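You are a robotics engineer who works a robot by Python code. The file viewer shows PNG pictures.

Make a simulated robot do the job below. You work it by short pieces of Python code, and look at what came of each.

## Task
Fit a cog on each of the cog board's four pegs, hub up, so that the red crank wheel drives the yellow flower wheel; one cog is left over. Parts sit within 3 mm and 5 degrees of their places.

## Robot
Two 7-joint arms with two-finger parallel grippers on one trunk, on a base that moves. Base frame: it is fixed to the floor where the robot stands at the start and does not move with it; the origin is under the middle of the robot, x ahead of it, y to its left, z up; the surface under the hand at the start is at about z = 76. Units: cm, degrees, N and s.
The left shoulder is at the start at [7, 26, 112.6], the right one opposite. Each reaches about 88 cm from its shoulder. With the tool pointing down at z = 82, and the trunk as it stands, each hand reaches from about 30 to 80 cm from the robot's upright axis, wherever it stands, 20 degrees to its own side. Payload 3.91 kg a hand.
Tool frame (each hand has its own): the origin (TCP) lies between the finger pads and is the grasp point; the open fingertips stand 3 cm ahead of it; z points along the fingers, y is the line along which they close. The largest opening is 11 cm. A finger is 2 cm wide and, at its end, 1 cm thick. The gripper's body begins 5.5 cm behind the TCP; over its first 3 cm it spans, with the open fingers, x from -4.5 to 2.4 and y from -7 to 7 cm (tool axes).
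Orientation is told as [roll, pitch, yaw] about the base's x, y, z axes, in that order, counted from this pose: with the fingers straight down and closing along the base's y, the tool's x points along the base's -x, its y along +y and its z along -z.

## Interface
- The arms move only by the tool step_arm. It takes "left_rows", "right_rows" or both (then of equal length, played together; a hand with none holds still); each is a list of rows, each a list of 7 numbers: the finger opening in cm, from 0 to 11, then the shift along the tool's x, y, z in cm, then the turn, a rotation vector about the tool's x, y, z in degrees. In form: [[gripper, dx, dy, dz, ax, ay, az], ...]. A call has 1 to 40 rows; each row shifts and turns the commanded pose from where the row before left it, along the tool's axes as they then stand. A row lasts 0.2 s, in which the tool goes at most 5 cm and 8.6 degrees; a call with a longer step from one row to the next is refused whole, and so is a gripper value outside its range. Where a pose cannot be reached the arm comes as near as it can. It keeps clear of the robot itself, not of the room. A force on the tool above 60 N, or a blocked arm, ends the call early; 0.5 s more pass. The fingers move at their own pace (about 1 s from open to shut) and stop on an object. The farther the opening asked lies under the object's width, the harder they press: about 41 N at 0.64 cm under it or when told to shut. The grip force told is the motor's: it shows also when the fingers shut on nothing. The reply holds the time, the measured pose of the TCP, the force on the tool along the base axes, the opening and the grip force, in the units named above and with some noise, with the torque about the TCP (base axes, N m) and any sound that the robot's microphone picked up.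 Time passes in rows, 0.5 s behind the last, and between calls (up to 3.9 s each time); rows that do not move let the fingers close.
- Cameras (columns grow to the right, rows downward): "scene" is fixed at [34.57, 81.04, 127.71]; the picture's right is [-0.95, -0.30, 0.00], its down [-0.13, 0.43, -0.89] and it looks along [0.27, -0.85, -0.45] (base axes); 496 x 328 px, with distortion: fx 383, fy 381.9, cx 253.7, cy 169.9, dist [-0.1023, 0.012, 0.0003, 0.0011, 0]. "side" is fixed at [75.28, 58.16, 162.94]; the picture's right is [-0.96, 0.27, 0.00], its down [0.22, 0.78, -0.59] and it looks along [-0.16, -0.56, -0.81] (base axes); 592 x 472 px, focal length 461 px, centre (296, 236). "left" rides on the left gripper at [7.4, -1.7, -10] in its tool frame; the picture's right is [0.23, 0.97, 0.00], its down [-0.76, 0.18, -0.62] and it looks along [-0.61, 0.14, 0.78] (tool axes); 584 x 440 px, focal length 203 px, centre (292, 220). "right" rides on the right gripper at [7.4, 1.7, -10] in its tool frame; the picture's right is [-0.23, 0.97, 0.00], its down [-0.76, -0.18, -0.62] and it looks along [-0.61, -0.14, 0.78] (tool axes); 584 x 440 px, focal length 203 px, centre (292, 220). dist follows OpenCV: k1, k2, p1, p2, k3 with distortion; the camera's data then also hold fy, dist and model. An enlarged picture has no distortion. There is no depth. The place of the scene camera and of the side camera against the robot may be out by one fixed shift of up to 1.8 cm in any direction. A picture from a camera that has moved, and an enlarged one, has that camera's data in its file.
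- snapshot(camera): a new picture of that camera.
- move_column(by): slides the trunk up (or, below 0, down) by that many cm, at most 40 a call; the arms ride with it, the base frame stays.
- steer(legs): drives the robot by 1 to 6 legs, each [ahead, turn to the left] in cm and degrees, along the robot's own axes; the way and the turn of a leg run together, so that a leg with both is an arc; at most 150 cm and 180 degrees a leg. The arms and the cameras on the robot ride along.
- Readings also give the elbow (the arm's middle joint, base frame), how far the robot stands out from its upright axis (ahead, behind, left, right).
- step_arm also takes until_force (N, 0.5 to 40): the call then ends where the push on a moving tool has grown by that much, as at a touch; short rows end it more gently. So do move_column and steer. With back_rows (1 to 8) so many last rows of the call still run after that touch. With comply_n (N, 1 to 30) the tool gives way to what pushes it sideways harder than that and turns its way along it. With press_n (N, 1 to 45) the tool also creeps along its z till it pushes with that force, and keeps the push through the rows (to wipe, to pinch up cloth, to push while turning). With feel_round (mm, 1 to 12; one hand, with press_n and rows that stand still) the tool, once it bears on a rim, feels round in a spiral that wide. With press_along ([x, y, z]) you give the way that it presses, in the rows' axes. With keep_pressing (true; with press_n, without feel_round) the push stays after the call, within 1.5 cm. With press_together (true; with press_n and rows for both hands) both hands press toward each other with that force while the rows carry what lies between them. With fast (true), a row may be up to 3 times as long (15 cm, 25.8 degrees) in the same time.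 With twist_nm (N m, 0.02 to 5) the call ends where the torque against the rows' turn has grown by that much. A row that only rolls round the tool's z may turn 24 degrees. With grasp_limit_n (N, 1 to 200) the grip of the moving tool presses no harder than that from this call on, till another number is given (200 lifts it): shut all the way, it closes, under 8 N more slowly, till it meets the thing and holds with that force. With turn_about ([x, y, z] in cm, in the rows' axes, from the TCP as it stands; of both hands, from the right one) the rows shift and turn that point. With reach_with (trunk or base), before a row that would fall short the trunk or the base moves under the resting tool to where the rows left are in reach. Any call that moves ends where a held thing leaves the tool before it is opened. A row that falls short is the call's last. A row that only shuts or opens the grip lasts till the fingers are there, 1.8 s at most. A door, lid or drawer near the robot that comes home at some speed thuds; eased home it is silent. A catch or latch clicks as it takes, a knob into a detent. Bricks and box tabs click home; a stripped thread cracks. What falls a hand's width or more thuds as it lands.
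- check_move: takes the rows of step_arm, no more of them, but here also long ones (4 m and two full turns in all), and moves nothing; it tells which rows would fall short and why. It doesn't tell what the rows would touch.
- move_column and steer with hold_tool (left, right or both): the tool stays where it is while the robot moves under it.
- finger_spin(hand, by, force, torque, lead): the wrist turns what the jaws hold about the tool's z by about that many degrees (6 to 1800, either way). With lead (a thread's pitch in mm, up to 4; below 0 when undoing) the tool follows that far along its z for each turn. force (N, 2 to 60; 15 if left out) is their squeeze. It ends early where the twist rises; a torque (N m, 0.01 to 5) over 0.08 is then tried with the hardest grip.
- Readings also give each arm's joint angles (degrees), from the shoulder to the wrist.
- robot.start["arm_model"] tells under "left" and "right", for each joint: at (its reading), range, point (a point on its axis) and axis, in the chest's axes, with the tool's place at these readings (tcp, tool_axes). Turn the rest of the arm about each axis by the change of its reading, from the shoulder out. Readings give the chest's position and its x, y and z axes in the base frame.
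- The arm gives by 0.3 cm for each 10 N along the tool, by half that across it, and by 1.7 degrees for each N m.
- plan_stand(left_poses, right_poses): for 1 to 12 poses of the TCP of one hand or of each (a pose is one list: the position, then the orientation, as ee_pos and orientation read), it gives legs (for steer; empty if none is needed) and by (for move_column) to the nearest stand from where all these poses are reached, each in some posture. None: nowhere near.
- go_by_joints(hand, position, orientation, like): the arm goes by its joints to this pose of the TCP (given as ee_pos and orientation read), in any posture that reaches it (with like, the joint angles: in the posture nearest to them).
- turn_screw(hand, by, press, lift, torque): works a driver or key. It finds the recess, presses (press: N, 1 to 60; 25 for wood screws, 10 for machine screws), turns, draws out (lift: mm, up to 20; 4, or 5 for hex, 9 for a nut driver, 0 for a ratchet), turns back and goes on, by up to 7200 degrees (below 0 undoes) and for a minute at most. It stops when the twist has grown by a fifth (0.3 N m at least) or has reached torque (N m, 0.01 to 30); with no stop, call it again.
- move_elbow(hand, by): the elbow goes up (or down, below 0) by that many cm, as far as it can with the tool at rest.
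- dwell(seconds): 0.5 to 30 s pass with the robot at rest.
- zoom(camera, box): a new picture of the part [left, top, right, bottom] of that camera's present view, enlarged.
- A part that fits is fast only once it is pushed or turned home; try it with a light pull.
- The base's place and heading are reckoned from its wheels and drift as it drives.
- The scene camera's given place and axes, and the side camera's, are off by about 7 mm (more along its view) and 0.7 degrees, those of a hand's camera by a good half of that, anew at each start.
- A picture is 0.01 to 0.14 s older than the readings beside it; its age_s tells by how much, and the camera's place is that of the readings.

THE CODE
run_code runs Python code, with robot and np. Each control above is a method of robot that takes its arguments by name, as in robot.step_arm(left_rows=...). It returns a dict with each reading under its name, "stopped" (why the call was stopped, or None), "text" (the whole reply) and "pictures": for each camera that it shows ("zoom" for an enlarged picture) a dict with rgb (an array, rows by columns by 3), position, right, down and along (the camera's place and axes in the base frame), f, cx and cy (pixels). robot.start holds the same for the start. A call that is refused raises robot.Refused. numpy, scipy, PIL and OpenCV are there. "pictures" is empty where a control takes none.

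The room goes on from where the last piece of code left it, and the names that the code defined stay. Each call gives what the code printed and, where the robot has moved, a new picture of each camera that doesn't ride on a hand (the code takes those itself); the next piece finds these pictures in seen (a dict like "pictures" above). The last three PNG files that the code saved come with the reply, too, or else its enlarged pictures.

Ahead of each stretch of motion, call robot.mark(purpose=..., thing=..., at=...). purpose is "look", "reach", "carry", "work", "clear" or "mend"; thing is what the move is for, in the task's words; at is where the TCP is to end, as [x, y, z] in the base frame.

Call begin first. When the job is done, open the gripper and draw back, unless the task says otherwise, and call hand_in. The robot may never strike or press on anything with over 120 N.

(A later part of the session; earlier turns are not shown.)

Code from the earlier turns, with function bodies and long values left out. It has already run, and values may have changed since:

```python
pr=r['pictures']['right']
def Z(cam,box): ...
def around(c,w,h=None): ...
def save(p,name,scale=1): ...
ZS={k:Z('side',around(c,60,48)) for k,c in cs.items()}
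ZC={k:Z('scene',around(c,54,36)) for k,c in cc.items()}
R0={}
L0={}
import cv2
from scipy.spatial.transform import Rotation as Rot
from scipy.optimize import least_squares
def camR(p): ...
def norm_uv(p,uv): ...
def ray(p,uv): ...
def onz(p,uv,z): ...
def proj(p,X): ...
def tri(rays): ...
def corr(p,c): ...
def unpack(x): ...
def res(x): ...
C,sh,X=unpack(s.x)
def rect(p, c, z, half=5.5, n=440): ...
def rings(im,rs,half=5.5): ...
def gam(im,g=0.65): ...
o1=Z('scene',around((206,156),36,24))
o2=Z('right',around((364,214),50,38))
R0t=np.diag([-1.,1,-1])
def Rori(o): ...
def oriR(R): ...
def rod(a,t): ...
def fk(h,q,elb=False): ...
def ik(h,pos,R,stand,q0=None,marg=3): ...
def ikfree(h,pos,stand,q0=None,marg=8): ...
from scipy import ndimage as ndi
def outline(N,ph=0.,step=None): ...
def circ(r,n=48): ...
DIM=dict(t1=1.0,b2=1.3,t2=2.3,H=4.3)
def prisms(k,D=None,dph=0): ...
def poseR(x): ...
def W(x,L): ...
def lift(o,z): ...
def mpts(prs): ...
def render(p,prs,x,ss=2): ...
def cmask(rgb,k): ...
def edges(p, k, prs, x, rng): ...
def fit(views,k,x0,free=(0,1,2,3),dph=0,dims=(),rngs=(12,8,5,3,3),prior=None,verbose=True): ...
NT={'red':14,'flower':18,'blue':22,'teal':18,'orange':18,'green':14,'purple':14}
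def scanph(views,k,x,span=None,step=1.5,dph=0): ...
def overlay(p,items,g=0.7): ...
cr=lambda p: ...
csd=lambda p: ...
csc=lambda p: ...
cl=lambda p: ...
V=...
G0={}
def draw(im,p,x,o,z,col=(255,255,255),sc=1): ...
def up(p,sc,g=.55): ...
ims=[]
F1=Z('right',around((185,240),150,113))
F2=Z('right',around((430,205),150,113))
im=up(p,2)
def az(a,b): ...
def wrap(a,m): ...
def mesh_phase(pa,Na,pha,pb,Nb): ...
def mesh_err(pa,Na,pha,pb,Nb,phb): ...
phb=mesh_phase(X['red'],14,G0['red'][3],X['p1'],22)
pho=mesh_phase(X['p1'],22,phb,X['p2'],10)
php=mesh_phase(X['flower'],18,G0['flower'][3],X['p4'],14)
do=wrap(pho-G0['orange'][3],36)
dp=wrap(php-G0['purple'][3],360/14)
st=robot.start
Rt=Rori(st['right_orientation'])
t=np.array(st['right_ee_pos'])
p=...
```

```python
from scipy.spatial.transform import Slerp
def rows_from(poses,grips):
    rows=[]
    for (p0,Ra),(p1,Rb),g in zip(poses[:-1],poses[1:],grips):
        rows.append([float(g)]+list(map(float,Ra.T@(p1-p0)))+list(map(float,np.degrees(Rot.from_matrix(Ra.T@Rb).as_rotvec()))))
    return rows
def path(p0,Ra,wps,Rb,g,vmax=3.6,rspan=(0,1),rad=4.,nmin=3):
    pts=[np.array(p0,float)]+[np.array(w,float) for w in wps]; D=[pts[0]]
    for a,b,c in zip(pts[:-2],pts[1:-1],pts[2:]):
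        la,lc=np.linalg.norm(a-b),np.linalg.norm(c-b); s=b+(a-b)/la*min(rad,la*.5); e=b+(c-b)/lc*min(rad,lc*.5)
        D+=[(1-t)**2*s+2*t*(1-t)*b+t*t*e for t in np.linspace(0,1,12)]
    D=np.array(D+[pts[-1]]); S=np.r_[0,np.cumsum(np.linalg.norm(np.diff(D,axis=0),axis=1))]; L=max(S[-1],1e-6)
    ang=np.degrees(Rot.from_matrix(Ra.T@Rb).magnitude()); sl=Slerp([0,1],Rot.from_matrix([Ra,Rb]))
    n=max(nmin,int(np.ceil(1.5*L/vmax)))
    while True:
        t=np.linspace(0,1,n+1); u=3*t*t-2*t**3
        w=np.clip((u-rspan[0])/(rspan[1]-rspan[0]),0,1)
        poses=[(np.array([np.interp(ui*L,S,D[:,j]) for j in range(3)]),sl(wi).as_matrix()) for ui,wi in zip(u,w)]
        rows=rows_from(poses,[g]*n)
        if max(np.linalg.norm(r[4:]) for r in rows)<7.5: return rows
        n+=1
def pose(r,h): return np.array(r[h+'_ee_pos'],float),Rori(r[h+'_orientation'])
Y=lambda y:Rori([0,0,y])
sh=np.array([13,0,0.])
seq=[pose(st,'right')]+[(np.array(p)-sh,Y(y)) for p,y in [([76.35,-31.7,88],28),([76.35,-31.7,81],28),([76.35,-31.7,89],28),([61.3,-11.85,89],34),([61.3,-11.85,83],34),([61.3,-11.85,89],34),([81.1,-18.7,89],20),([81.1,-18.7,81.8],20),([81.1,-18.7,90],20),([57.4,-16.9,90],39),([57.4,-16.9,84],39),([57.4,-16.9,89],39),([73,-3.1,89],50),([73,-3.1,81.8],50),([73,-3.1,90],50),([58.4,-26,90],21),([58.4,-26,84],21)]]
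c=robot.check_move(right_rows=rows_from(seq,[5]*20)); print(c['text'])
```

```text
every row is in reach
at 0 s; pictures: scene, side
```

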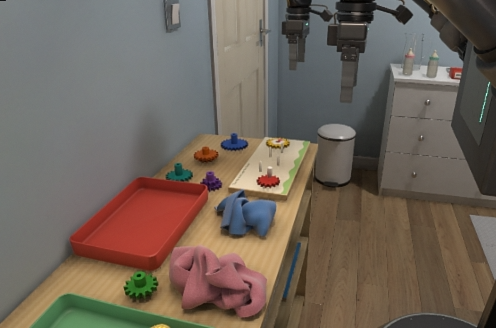

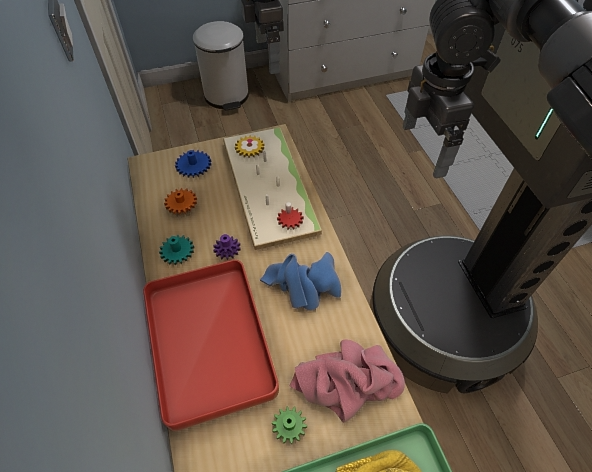

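```python
LF1=Z('left',around((185,205),150,113));LF2=Z('left',around((400,240),150,113))
robot.mark(purpose='reach',thing='blue cog',at=[76.3,-31.7,81.0])
r=robot.steer(legs=[[13,0]]); print(r['text'])
s1=robot.snapshot(camera='right'); print(s1.keys()); p=s1['pictures']['right']; save(p,'a.png',1.5)
t,Rt=pose(r,'right'); print(Rt.T@(p['position']-t),(Rt.T@camR(p)).T.round(4))
t,Rt=pose(st,'right'); print(Rt.T@(pr['position']-t),(Rt.T@camR(pr)).T.round(4))
```

```text
clock: 1.4
left_ee_pos: [50.12, 8.58, 111.08]
left_orientation: [0.0, -0.2, -0.2]
left_force: [-0.4, -0.5, 0.1]
left_wrist_torque: [-0.04, 0.0, -0.02]
left_opening: 10.98
left_gripper_force: 0.0
left_joint angles: [128.4, 15.8, -85.1, 119.2, -83.6, 39.5, -162.6]
left_elbow: [48.92, 33.07, 135.87]
right_ee_pos: [67.8, -30.65, 107.72]
right_orientation: [0.1, -0.1, 0.0]
right_force: [-0.5, -0.2, 0.5]
right_wrist_torque: [0.04, -0.06, -0.03]
right_opening: 11.01
right_gripper_force: 0.0
right_joint angles: [130.2, 30.2, -121.2, 87.4, -83.7, 34.2, 139.6]
right_elbow: [46.78, -42.88, 133.31]
trunk travel left (down, up): [-63.6, 30.4]
robot x, y, heading: [12.95, 0.24, -0.0]
stands out: [60.5, 28.4, 39.6, 51.1]
chest position: [12.54, -0.1, 112.64]
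chest axes: [[1.0, -0.0001, 0.0025], [0.0001, 1.0, 0.0], [-0.0025, 0.0, 1.0]]
dict_keys(['stopped', 'text', 'taken', 'pictures'])
[ 7.45286695  1.60714198 -9.82023263] [[-2.272e-01  9.738e-01  8.000e-04]
 [-7.610e-01 -1.770e-01 -6.242e-01]
 [-6.077e-01 -1.424e-01  7.813e-01]]
[ 7.53        1.87706648 -9.77673879] [[-0.2268  0.9739  0.0026]
 [-0.7621 -0.1758 -0.6231]
 [-0.6064 -0.1433  0.7821]]
at 1 s; pictures: scene, side, a.png
```

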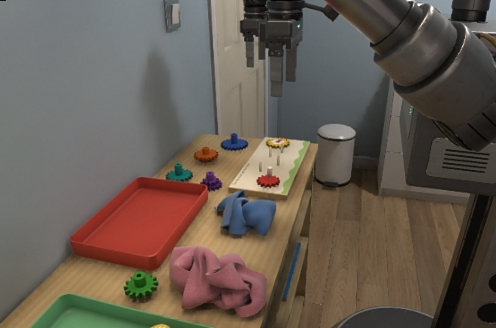

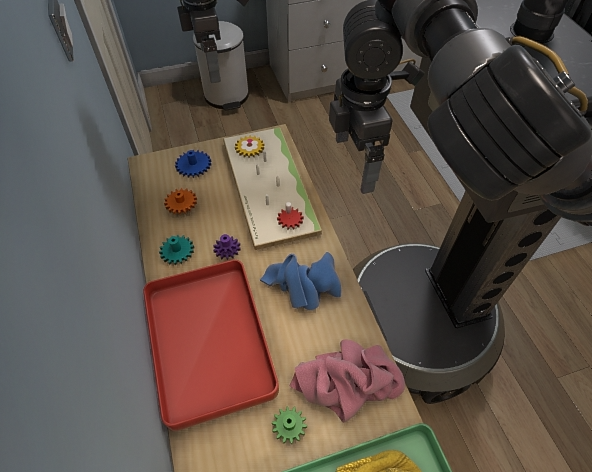

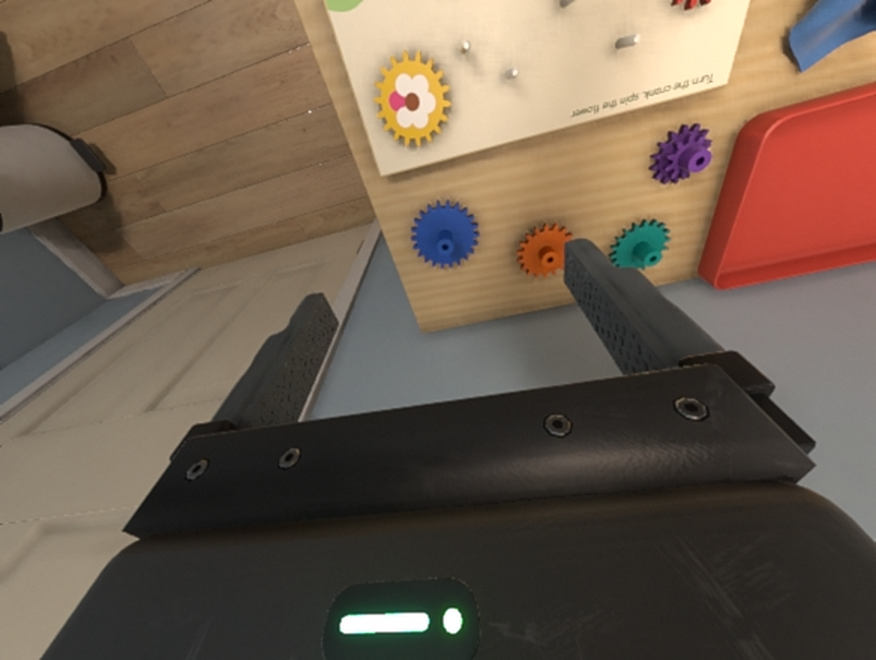

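```python
def _m(s):
    M=np.array([[-0.2274*s,0.9738,0],[-0.7617,-0.1779*s,-0.6231],[-0.6067,-0.1417*s,0.7822]]).T; U,_,Vt=np.linalg.svd(M); return np.array([7.4,1.7*s,-10.]),U@Vt
MOUNT={'right':_m(1),'left':_m(-1)}
def tcp_of(p,h):
    tm,Rm=MOUNT[h]; R=camR(p)@Rm.T; return np.array(p['position'])-R@tm,R
def snap(h): return robot.snapshot(camera=h)['pictures'][h]
def zoom_on(cam,p,pts,m=6):
    c=(pts-p['position'])@camR(p)
    if c[:,2].min()<1: return None
    uv=proj(p,pts); h,w=p['rgb'].shape[:2]
    lo=np.maximum(uv.min(0)-m,0); hi=np.minimum(uv.max(0)+m,[w,h])
    if (hi-lo).min()<20: return None
    return Z(cam,[float(lo[0]),float(lo[1]),float(hi[0]),float(hi[1])])
def locate(zs_,G,c0,rngs=(25,15,8,5,3,3),sig=(1,1,1,1,1,1)):
    c=np.array(c0,float)
    for rng in rngs:
        E={k:edges(corr(p,c),k,prisms(k),G[k],rng) for k,p in zs_.items()}
        Pw={k:W(G[k],mpts(prisms(k)))[E[k][0]] for k in E}
        def f(v): return np.concatenate([((proj(corr(zs_[k],v),Pw[k])-E[k][1])*E[k][2]).sum(1) for k in E if len(E[k][0])]+[(v-c0)/np.array(sig)])
        s=least_squares(f,c,loss='soft_l1',f_scale=0.7); c=s.x
    print('cam',c.round(2),{k:len(E[k][0]) for k in E},'med',np.median(np.abs(s.fun)).round(2))
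    return c
def coarse(zs_,G,c0):
    # match whole silhouettes first
    c0=np.array(c0,float); T_=[]
    for k,p in zs_.items():
        q=corr(p,c0); m=render(q,prisms(k),G[k],1).astype(np.float32); cm=cmask(p['rgb'],k).astype(np.float32)
        if cm.sum()<0.6*m.sum(): continue
        d=90; sc=cv2.matchTemplate(np.pad(cm,d),m,cv2.TM_CCORR); j=np.unravel_index(sc.argmax(),sc.shape)
        ctr=W(G[k],np.array([[0,0,1.]])); T_.append((p,ctr,proj(q,ctr)[0]+[j[1]-d,j[0]-d]))
    f=lambda v:np.concatenate([(proj(corr(p,v),ctr)[0]-uv)/3 for p,ctr,uv in T_]+[(v-c0)/np.array([.5,.5,.3,.2,.2,.3])])
    return least_squares(f,c0,loss='soft_l1').x
LOG=[]
G={k:v.copy() for k,v in G0.items()}
def look(h,ks,c0,tag=''):
    p=snap(h); zz_={}
    for k in ks:
        z=zoom_on(h,corr(p,c0),W(G[k],mpts(prisms(k))))
        if z is not None and cmask(z['rgb'],k).sum()>3000: zz_[k]=z
    c=locate(zz_,G,coarse(zz_,G,c0))
    LOG.append(dict(h=h,p=p,z=zz_,c=c,G={k:v.copy() for k,v in G.items()},tag=tag))
    t,R=tcp_of(p,h); print('tcp by camera',t.round(2),oriR(R).round(2))
    return LOG[-1]
def show(L,name='a.png',extra=(),sc=2):
    q=corr(L['p'],L['c']); im=up(q,sc,.8)
    for k,x in [(k,G[k]) for k in L['z']]+list(extra):
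        for o,z0,z1 in prisms(k): draw(im,q,x,o,z1,sc=sc)
    for n in('p1','p2','p3','p4'): draw(im,q,np.r_[X[n],0,0,0],circ(.2),0,(255,0,0),sc)
    save(im,name)
L1=look('right',['flower','blue','orange','teal','purple','red'],C['right'],'A'); show(L1)
L2=look('left',['flower','blue','orange','teal','purple','red','green'],C['left'],'A'); show(L2,'b.png')
```

```text
cam [ 0.2   0.17 -0.19 -0.27  0.01  0.13] {'flower': 316, 'blue': 195, 'orange': 182, 'teal': 140, 'purple': 135} med 0.68
tcp by camera [ 67.76 -30.75 107.55] [ 0.04 -0.17  0.01]
cam [-0.16 -0.05  0.35 -0.1   0.04 -0.12] {'flower': 174, 'blue': 211, 'orange': 34, 'teal': 178, 'purple': 120, 'red': 153, 'green': 32} med 0.54
tcp by camera [ 50.2    8.53 111.14] [ 0.12 -0.19  0.03]
at 1 s; pictures: a.png, b.png
```

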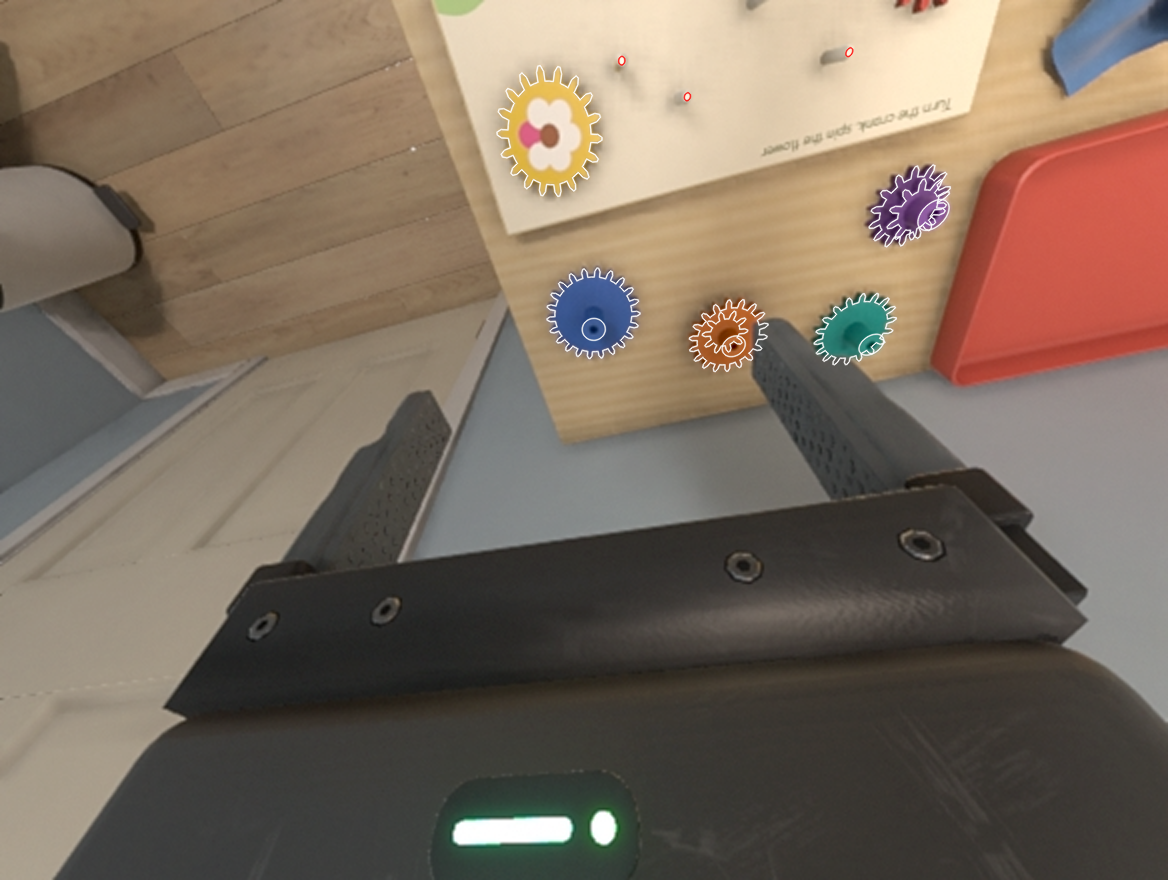

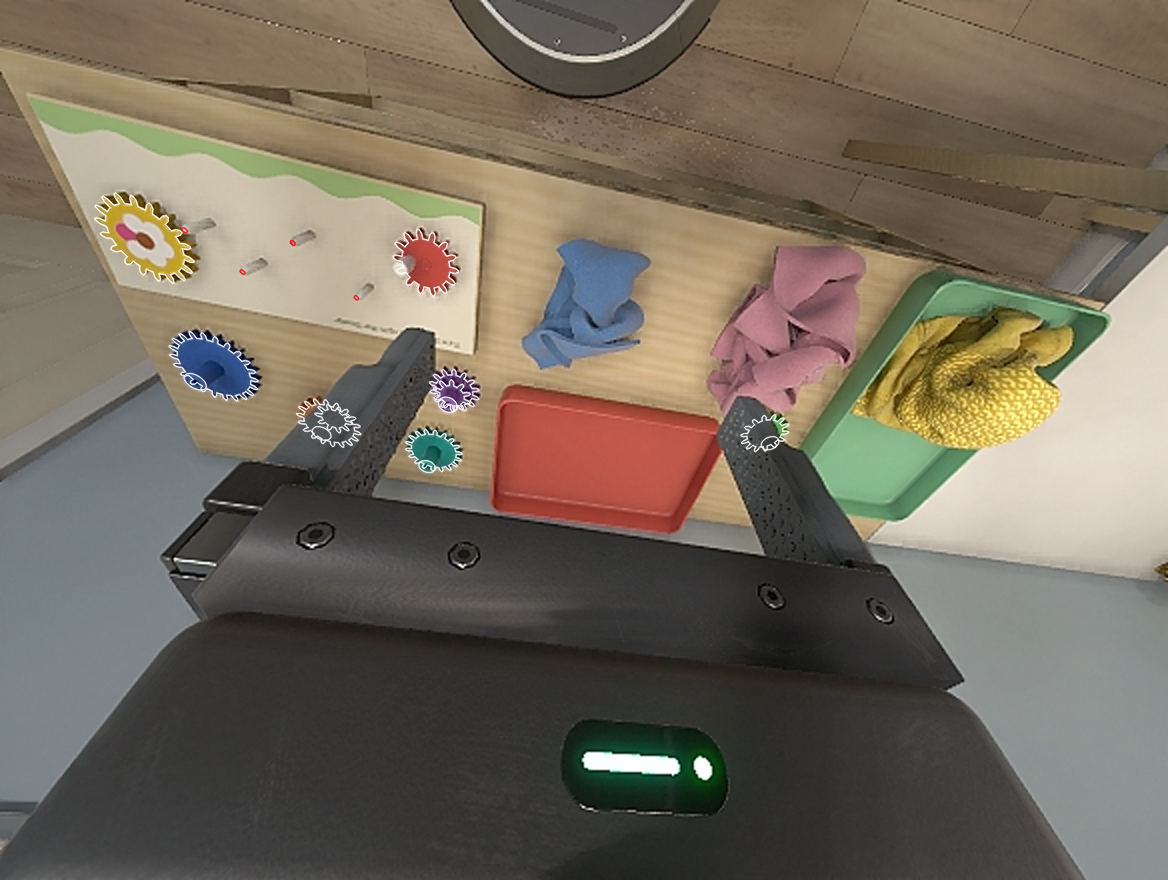

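```python
CMD={}
def brief(r,h):
    print('t',r['clock'],'stopped',r['stopped'],'pos',r[h+'_ee_pos'],'ori',r[h+'_orientation'],'F',r[h+'_force'],'T',r[h+'_wrist_torque'],'open',r[h+'_opening'],'grip',r[h+'_gripper_force'],'q',r[h+'_joint angles'],'chest',r['chest position'])
    for l in r['text'].split('\n'):
        if not l.startswith(('clock','left_','right_','trunk','robot x','stands','chest')) or 'mean' in l: print('  >',l)
def go(h,wps,R,g,**kw):
    pk={k:kw.pop(k) for k in('vmax','rspan','rad','nmin') if k in kw}; tail=kw.pop('tail',[])
    rows=path(*CMD[h],wps,R,g,**pk)+tail
    r=robot.step_arm(**{h+'_rows':rows},**kw); CMD[h]=(np.array(wps[-1],float),R); brief(r,h); return r
CMD['right']=tcp_of(L1['p'],'right')
r=go('right',[[76.3,-31.7,92],[76.3,-31.7,86]],Y(28),4.6)
L3=look('right',['blue','orange','teal','purple','flower'],L1['c'],'A'); show(L3)
t,R=tcp_of(L3['p'],'right')
F3=zoom_on('right',L3['p'],np.array([[x,y,z] for x in(-1,1) for y in(-3.3,3.3) for z in(1,3)])@R.T+t); save(gam(F3['rgb']),'b.png',2)
```

```text
t 3.9 stopped None pos [76.69, -31.78, 85.9] ori [0.0, 0.1, 28.1] F [-0.3, -0.2, 1.0] T [0.01, 0.01, -0.01] open 4.61 grip 0.2 q [104.7, 24.0, -128.2, 67.4, -64.9, 24.5, 106.3] chest [12.83, -0.04, 112.6]
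  > right joints allow a turn about the tool's z of: [70.0, -290.0]
cam [ 0.53  0.12 -0.35  0.11  0.03  0.34] {'blue': 4, 'orange': 119, 'teal': 57, 'purple': 37} med 0.67
tcp by camera [ 76.43 -31.6   85.89] [ 0.06  0.17 28.16]
at 4 s; pictures: scene, side, a.png, b.png
```

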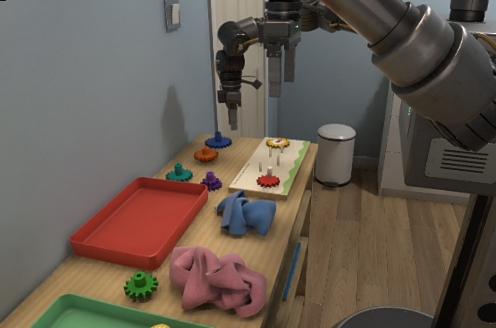

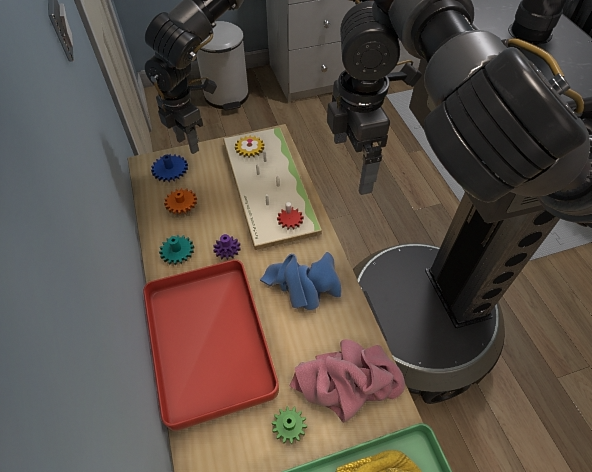

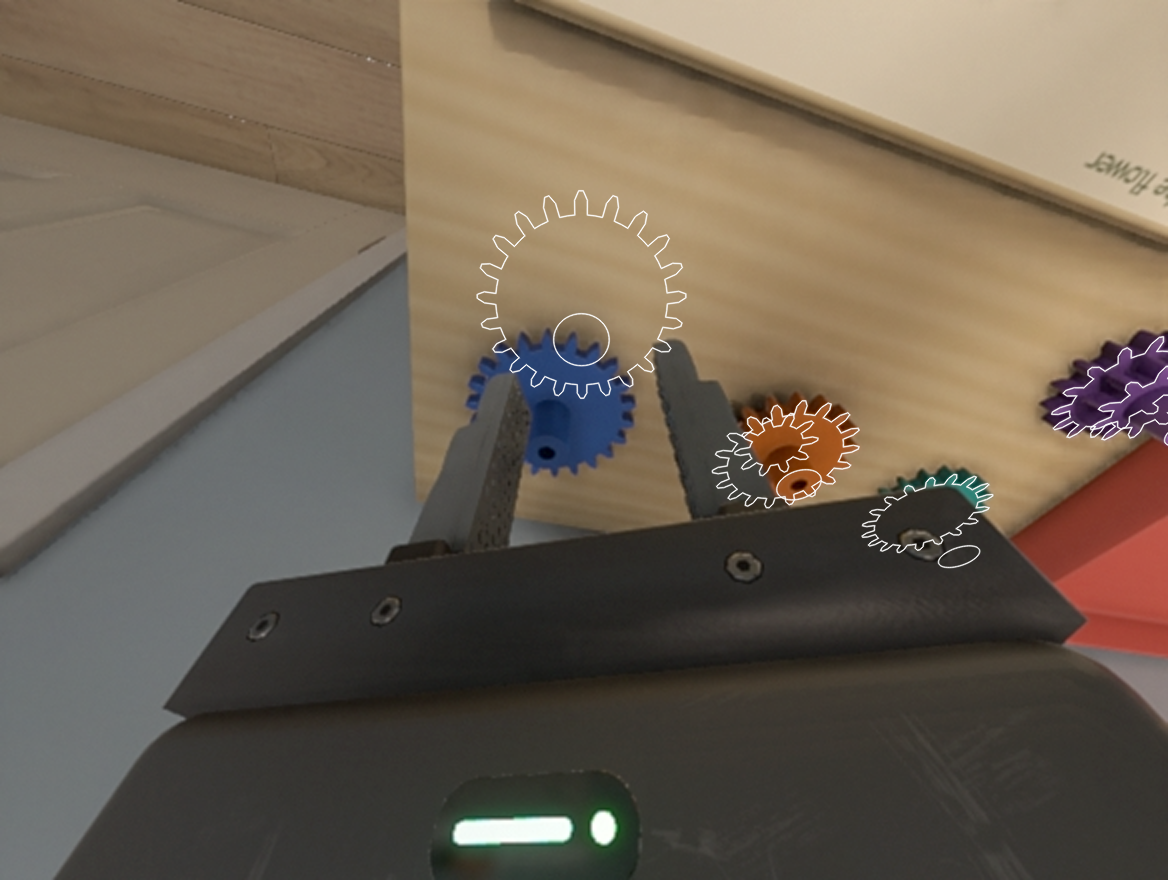

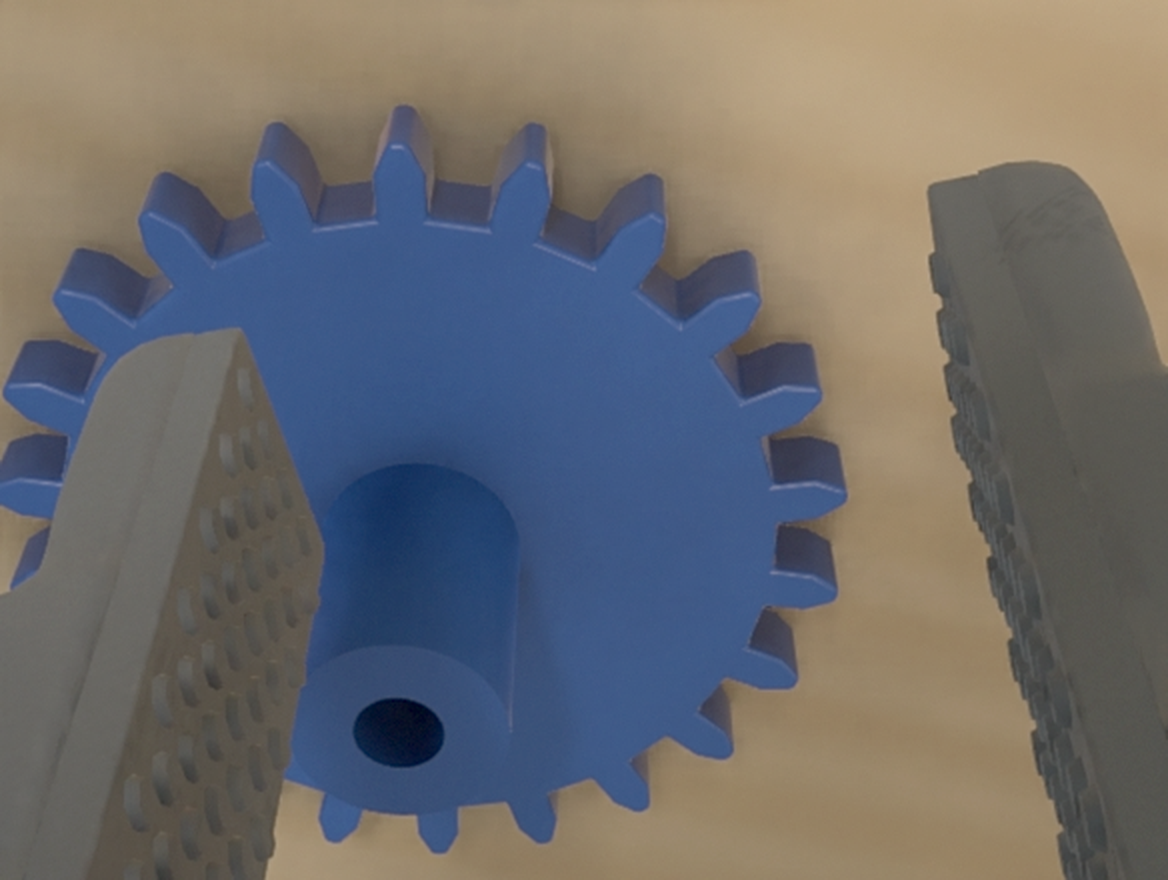

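```python
SD=csd(robot.start['pictures']['side']); SC=csc(robot.start['pictures']['scene'])
def projd(p,X_):
    c=(np.atleast_2d(X_)-p['position'])@camR(p); n=c[:,:2]/c[:,2:]
    if 'dist' in p:
        r2=(n**2).sum(1,keepdims=True); n=n*(1+p['dist'][0]*r2+p['dist'][1]*r2*r2)
    return n*[p['f'],p.get('fy',p['f'])]+[p['cx'],p['cy']]
def fixedviews(ctr,w=60):
    return [csd(Z('side',[float(v) for v in around(projd(SD,ctr)[0],w,w*.8)])),csc(Z('scene',[float(v) for v in around(projd(SC,ctr)[0],w*.9,w*.6)]))]
b=onz(corr(F3,L3['c']),(399/2,733/2),80.5); print(b)
G['blue'][:2]=b[:2]
vs=fixedviews(G['blue'][:3]+[0,0,1.5])
x=G['blue'].copy(); x[3],_=scanph(vs,'blue',x); x=fit(vs,'blue',x,rngs=(20,12,8)); x[3],_=scanph(vs,'blue',x); G['blue']=fit(vs,'blue',x)
save(overlay(vs[0],[('blue',G['blue'])]),'b.png')
for k in ['red','flower','orange','purple','teal']:
    x=fit(fixedviews(G[k][:3]+[0,0,1.5]),k,G[k]); print('   moved',(x-G[k]).round(2))
L3=look('right',['blue','orange','teal','purple'],L3['c'],'A'); show(L3)
def fing(p,uv,h,z=3):
    t,R=tcp_of(p,h); o,d=ray(p,uv); o=R.T@(o-t); d=R.T@d; return o+d*(z-o[2])/d[2]
for p,uv in [(F1,(616/1.5,67/1.5)),(F1,(680/1.5,188/1.5)),(F2,((1000-876)/1.5,75/1.5)),(F2,((997-876)/1.5,224/1.5)),(F3,(243/2,327/2)),(F3,(325/2,548/2)),(F3,(927/2,185/2))]: print(fing(p,uv,'right').round(2))
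q=corr(L1['p'],L1['c'])
print([onz(q,uv,76.4).round(1) for uv in [(563/2,443/2),(930/2,378/2)]])
```

```text
[ 82.41296118 -31.80858808  80.5       ]
blue [ 82.41 -31.92  76.32  15.26   0.     0.  ] {} n [215, 212] med 0.95
blue [ 82.41 -31.9   76.33  15.29   0.     0.  ] {} n [205, 176] med 0.75
red [57.33 -5.8  78.5  13.28  0.    0.  ] {} n [143, 107] med 0.27
   moved [-0.01  0.02  0.02  0.04  0.    0.  ]
flower [ 61.16 -31.83  78.49  14.74   0.     0.  ] {} n [177, 144] med 0.5
   moved [-0.02 -0.02 -0.02  0.07  0.    0.  ]
orange [ 81.09 -18.65  76.4  118.32   0.     0.  ] {} n [189, 159] med 0.5
   moved [-0.03  0.06  0.01  0.1   0.    0.  ]
purple [72.97 -3.1  76.42  2.98  0.    0.  ] {} n [113, 108] med 0.26
   moved [-0.01  0.   -0.01  0.    0.    0.  ]
teal [83.92 -5.62 76.42 17.41  0.    0.  ] {} n [138, 140] med 0.26
   moved [-0.01  0.01  0.01  0.01  0.    0.  ]
cam [ 0.44  0.07 -0.16 -0.02  0.18  0.13] {'blue': 142, 'orange': 113, 'teal': 54, 'purple': 30} med 0.85
tcp by camera [ 76.43 -31.6   85.89] [ 0.06  0.17 28.16]
[ 0.94 -5.67  3.  ]
[-1.05 -5.7   3.  ]
[0.9  5.94 3.  ]
[-1.07  5.95  3.  ]
[ 0.94 -2.35  3.  ]
[-1.06 -2.37  3.  ]
[0.91 2.6  3.  ]
[array([ 92.4, -39.2,  76.4]), array([92.4,  4.4, 76.4])]
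at 4 s; pictures: b.png, a.png
```

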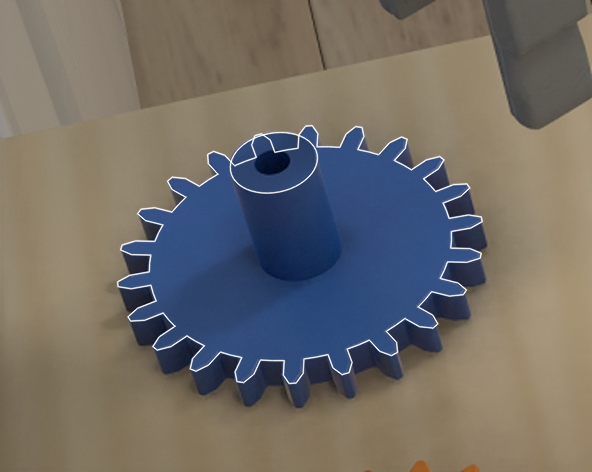

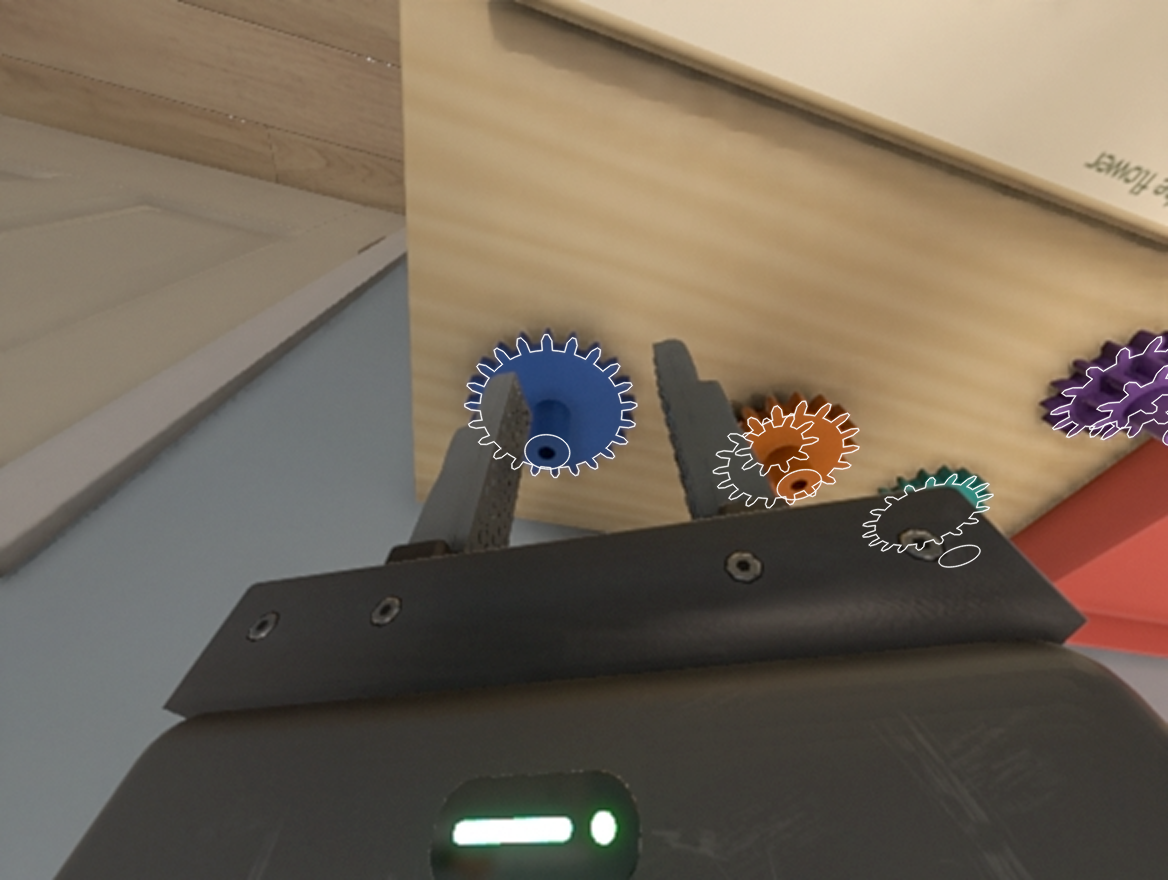

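```python
GP={'right':np.array([0.24,0.18,2.47])}
def tip(L):
    t,R=tcp_of(corr(L['p'],L['c']),L['h']); return t+R@GP[L['h']],R
tp,R=tip(L3); print(tp,oriR(R))
ims=[]
for p in fixedviews(tp,50):
    im=up(p,2)
    for y in(-2.37,2.37):
        pts=np.array([[-.96,y,-3],[-.96,y,0],[.96,y,0],[.96,y,-3]])@R.T+tp
        cv2.polylines(im,[np.round(proj(p,pts)*2*16).astype(np.int32)],False,(255,255,0),1,cv2.LINE_AA,4)
    ims.append(im)
save(ims[0],'a.png');save(ims[1],'b.png')
xb=fit([corr(L3['z']['blue'],L3['c'])],'blue',G['blue'])
d=np.r_[xb[:2],77.85]-tp; print(d)
tg=CMD['right'][0]+d
rows=path(*CMD['right'],[[tg[0],tg[1],85.6],tg],Y(28),4.6,rad=2.2,vmax=2.5)
print(robot.check_move(right_rows=rows)['text'])
```

```text
[ 76.51676668 -31.47981027  83.23291987] [ 0.12663362  0.34095939 28.28537373]
blue [ 82.48 -31.9   76.27  14.95   0.     0.  ] {} n [148] med 0.28
[ 5.960554   -0.41924764 -5.38291987]
every row is in reach
at 4 s; pictures: scene, side, a.png, b.png
```

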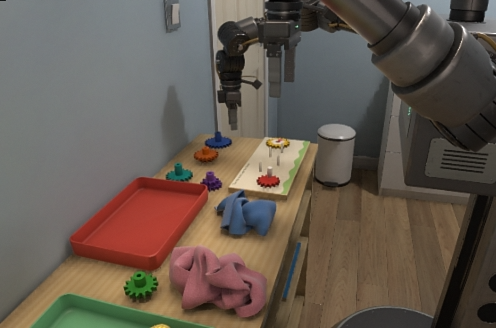

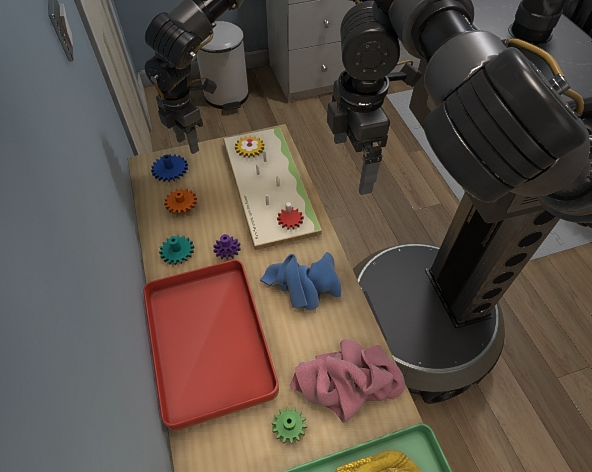

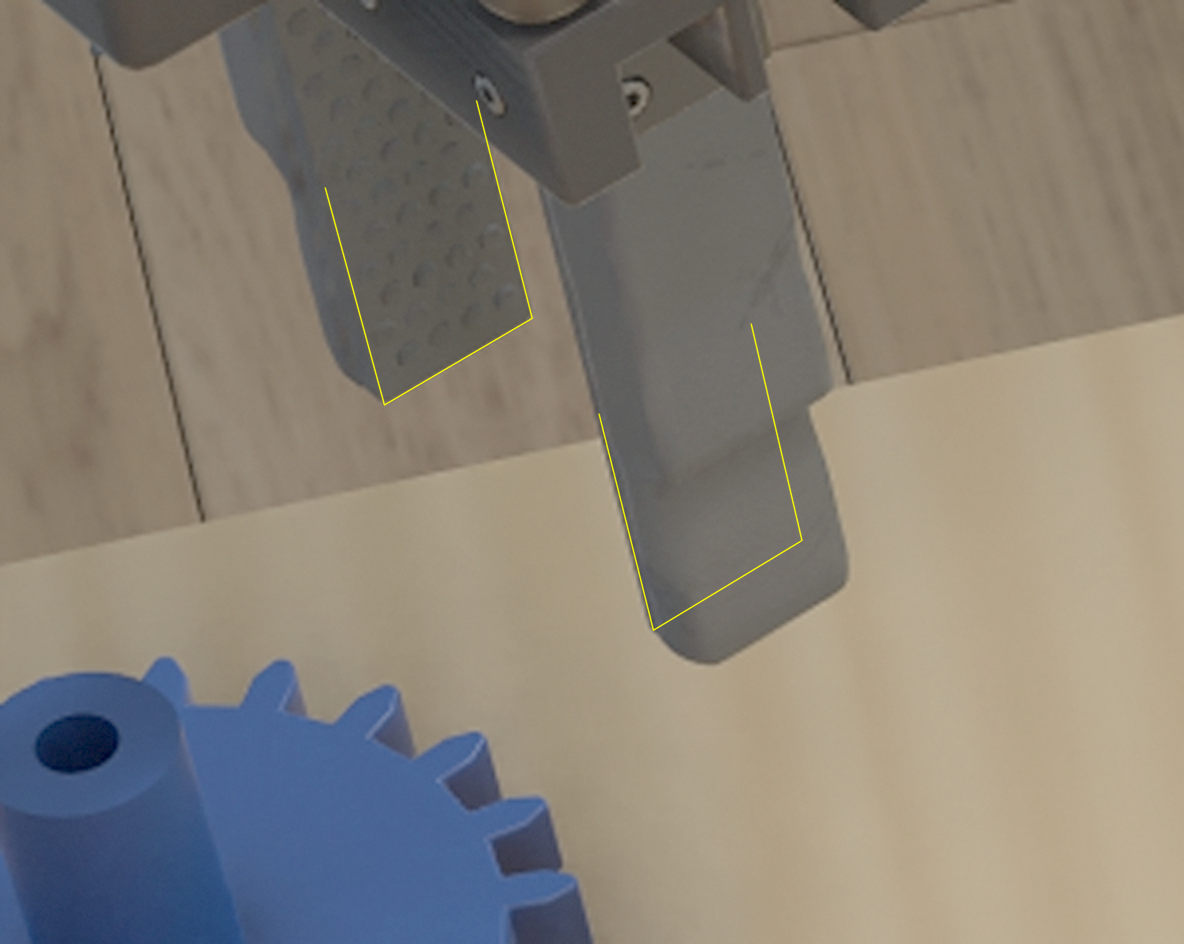

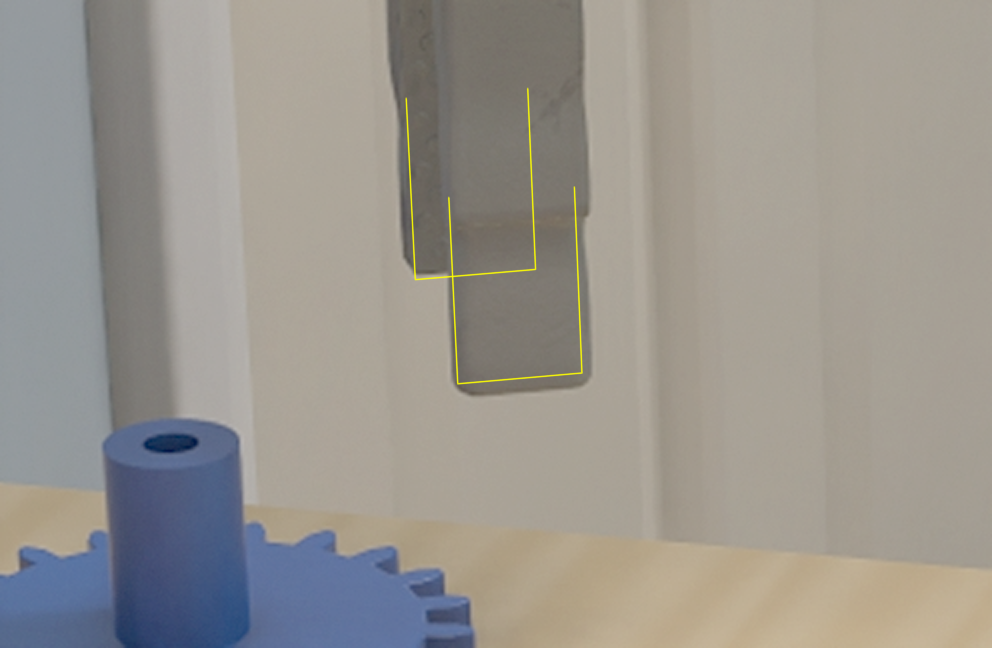

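```python
robot.mark(purpose='reach',thing='blue cog',at=[float(v) for v in tg])
r=go('right',[[tg[0],tg[1],85.6],tg],Y(28),4.6,rad=2.2,vmax=2.5)
def toolcam(p,h):
    # the picture's camera in a hand frame: origin between the fingertips, axes as the base's at yaw 0
    tm,Rm=MOUNT[h]; q=dict(p); Rc=Rot.from_rotvec(np.radians(RC[h])).as_matrix()
    q['position']=Rc@R0t@(tm-GP[h]); q['right'],q['down'],q['along']=(Rc@R0t@Rm).T; return q
RC={'right':np.array([-0.22,0.03,0.12]),'left':np.array([-0.08,-0.03,-0.13])}
def inhand(h,k,x0,free=(0,1,2,3),scan=False,name='a.png'):
    p=toolcam(snap(h),h); z=toolcam(zoom_on(h,p,W(x0,mpts(prisms(k))),12),h)
    x=np.array(x0,float)
    x=fit([z],k,x,free=(0,1,3),rngs=(25,15,10),verbose=False)
    x=fit([z],k,x,free=free,rngs=(12,8,5,3,3))
    im=up(z,1.5,.7)
    for o,z0,z1 in prisms(k): draw(im,z,x,o,z1,sc=1.5)
    draw(im,z,x,circ(.45),4.1,sc=1.5); save(im,name); return x
xh=inhand('right','blue',[0,0,-1.5,15.2-28.2,0,0])
```

```text
t 5.9 stopped None pos [82.49, -32.19, 80.65] ori [0.0, 0.1, 28.1] F [-0.1, -0.1, -0.3] T [-0.01, -0.02, -0.03] open 4.61 grip 0.0 q [91.9, 9.2, -139.2, 30.5, -61.8, 41.9, 93.2] chest [12.82, -0.05, 112.65]
  > right joints allow a turn about the tool's z of: [90.0, -270.0]
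blue [  0.02  -0.08  -1.59 -13.07   0.     0.  ] {} n [159] med 0.3
at 6 s; pictures: scene, side, a.png
```

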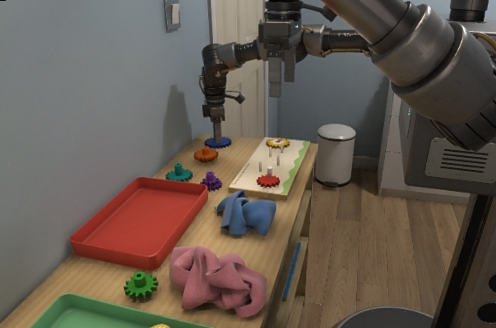

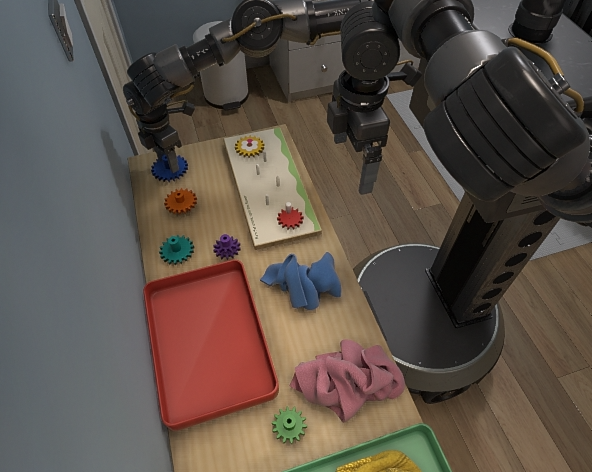

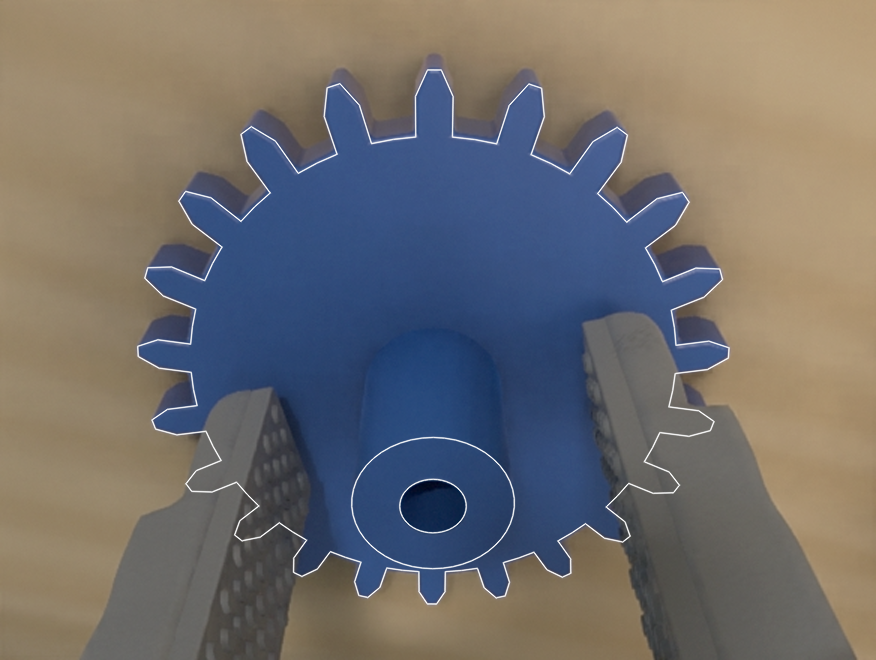

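```python
r=robot.step_arm(right_rows=[[0,0,0,0,0,0,0]],grasp_limit_n=30); brief(r,'right')
xh=inhand('right','blue',xh)
xt=inhand('right','blue',xh,free=(0,1,2,3,4,5),name='b.png')
```

```text
t 7.7 stopped None pos [82.59, -32.23, 80.7] ori [-0.1, 0.1, 28.1] F [-0.5, 0.2, 0.7] T [-0.03, -0.04, 0.05] open 2.11 grip 24.4 q [91.9, 9.0, -139.6, 30.1, -61.8, 42.3, 93.3] chest [12.83, -0.02, 112.65]
  > left_mean force: [0.25, 0.07, -0.03]
  > right_mean force: [0.19, 0.19, 0.04]
  > right joints allow a turn about the tool's z of: [90.0, -270.0]
blue [ -0.     0.    -1.63 -13.18   0.     0.  ] {} n [146] med 0.26
blue [ 1.000e-02  0.000e+00 -1.630e+00 -1.315e+01  4.000e-02 -3.300e-01] {} n [149] med 0.26
at 8 s; pictures: scene, side, a.png, b.png
```

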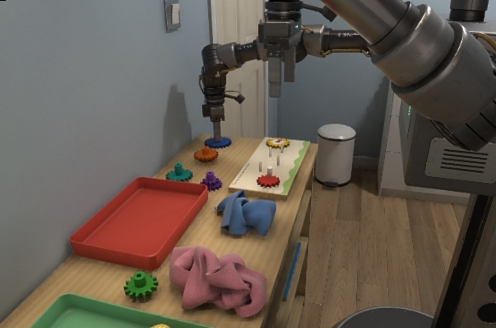

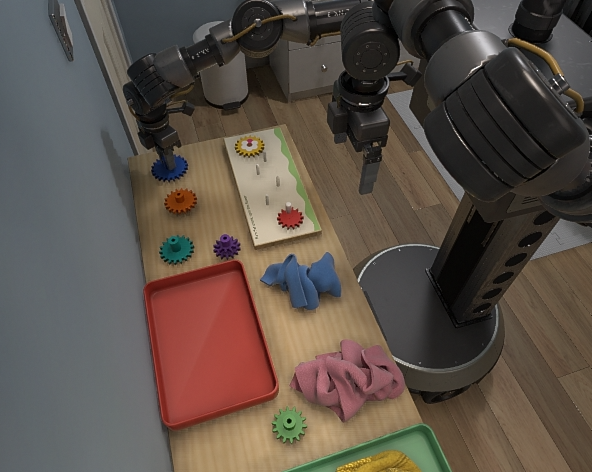

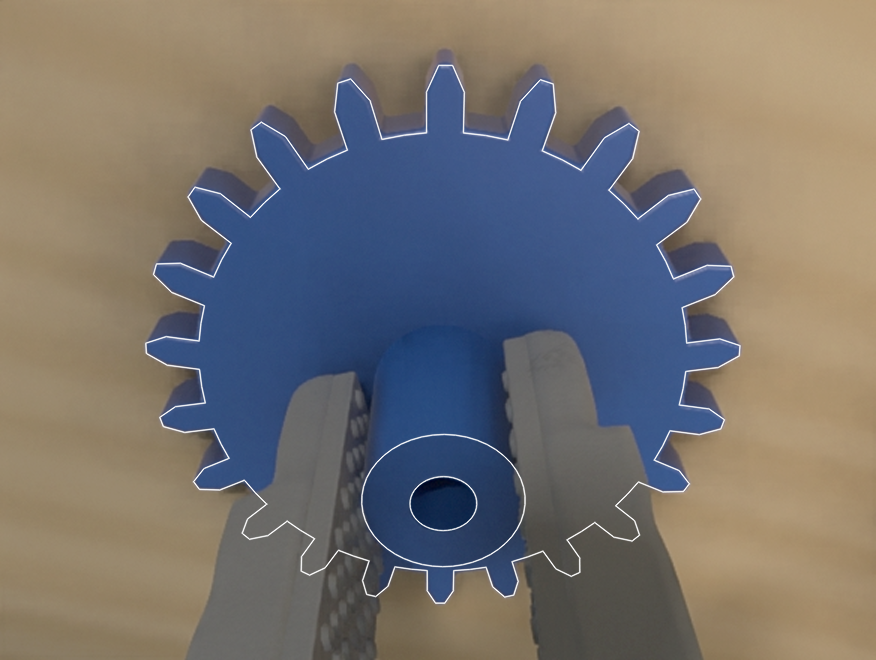

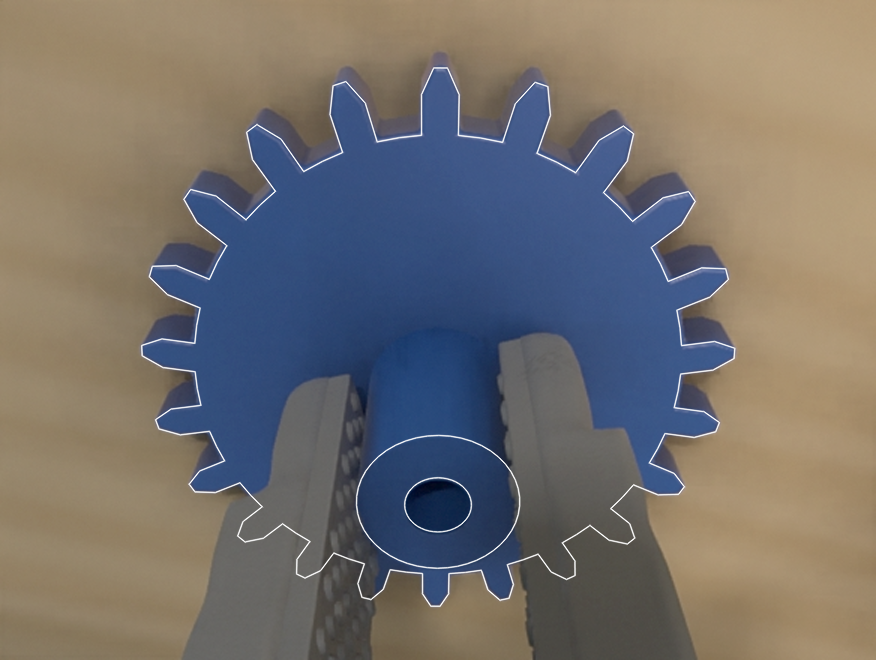

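```python
OFF={'right':np.array([-0.1,0.25])}
phb=mesh_phase(X['red'],14,G['red'][3],X['p1'],22)
yaw=34+wrap(phb-xh[3]-0.1-34,360/22); print(yaw)
t1=np.r_[X['p1'][:2]-OFF['right'],87.0]
robot.mark(purpose='carry',thing='blue cog',at=[float(t1[0]),float(t1[1]),82.7])
c0=CMD['right'][0]
r=go('right',[[c0[0],c0[1],89],[t1[0],t1[1],89],t1],Y(yaw),0,rad=4)
def hover(h,k,xh,peg,refs,c0,fixed=True):
    xh=inhand(h,k,xh,name='b.png')
    L=look(h,refs,c0)
    q=corr(L['p'],L['c']); tc=toolcam(L['p'],h); Rw=camR(q)@camR(tc).T
    pos=q['position']+Rw@(xh[:3]-tc['position']); e=Rot.from_matrix(Rw).as_euler('zxy',degrees=True)
    xw=np.r_[pos,xh[3]+e[0],e[1],e[2]]; print('by hand camera',xw.round(2),'to peg',(X[peg]-pos).round(2))
    show(L,extra=[(k,xw)]); xf=None
    if fixed:
        vs=fixedviews(pos+[0,0,0.],70); xf=fit(vs,k,xw,rngs=(20,12,8,5,3,3)); print('by fixed cameras, to peg',(X[peg]-xf[:3]).round(2))
        a,b=[overlay(p,[(k,xf)]) for p in vs]; save(np.hstack([a,cv2.resize(b,(722,472))]),'c.png',1.3)
    return xh,xw,xf
xh,xw,xf=hover('right','blue',xh,'p1',['red','orange','teal','purple','flower'],[0.1,0.15,-0.15,-0.2,-0.2,0.13])
```

```text
34.80309425297853
t 11.4 stopped None pos [61.6, -12.14, 86.95] ori [0.1, 0.3, 34.5] F [0.8, -0.8, -1.3] T [0.01, 0.01, 0.0] open 2.11 grip 24.7 q [105.1, 16.0, -111.8, 106.3, -69.2, 9.4, 144.7] chest [12.83, -0.01, 112.65]
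  > right joints allow a turn about the tool's z of: [30.0, -320.0]
blue [-1.000e-02  1.000e-02 -1.630e+00 -1.325e+01  0.000e+00  0.000e+00] {} n [140] med 0.36
cam [ 0.48  0.2  -0.22 -0.23  0.13  0.23] {'red': 114, 'orange': 128, 'purple': 20, 'flower': 92} med 0.52
tcp by camera [ 61.56 -12.04  86.95] [ 0.14  0.18 34.56]
by hand camera [ 6.166e+01 -1.185e+01  8.261e+01  2.142e+01 -2.000e-02  4.500e-01] to peg [-0.36  0.   -0.96]
blue [ 6.164e+01 -1.184e+01  8.266e+01  2.149e+01 -2.000e-02  4.500e-01] {} n [167, 173] med 0.26
by fixed cameras, to peg [-0.33 -0.   -1.01]
at 11 s; pictures: scene, side, b.png, a.png, c.png
```

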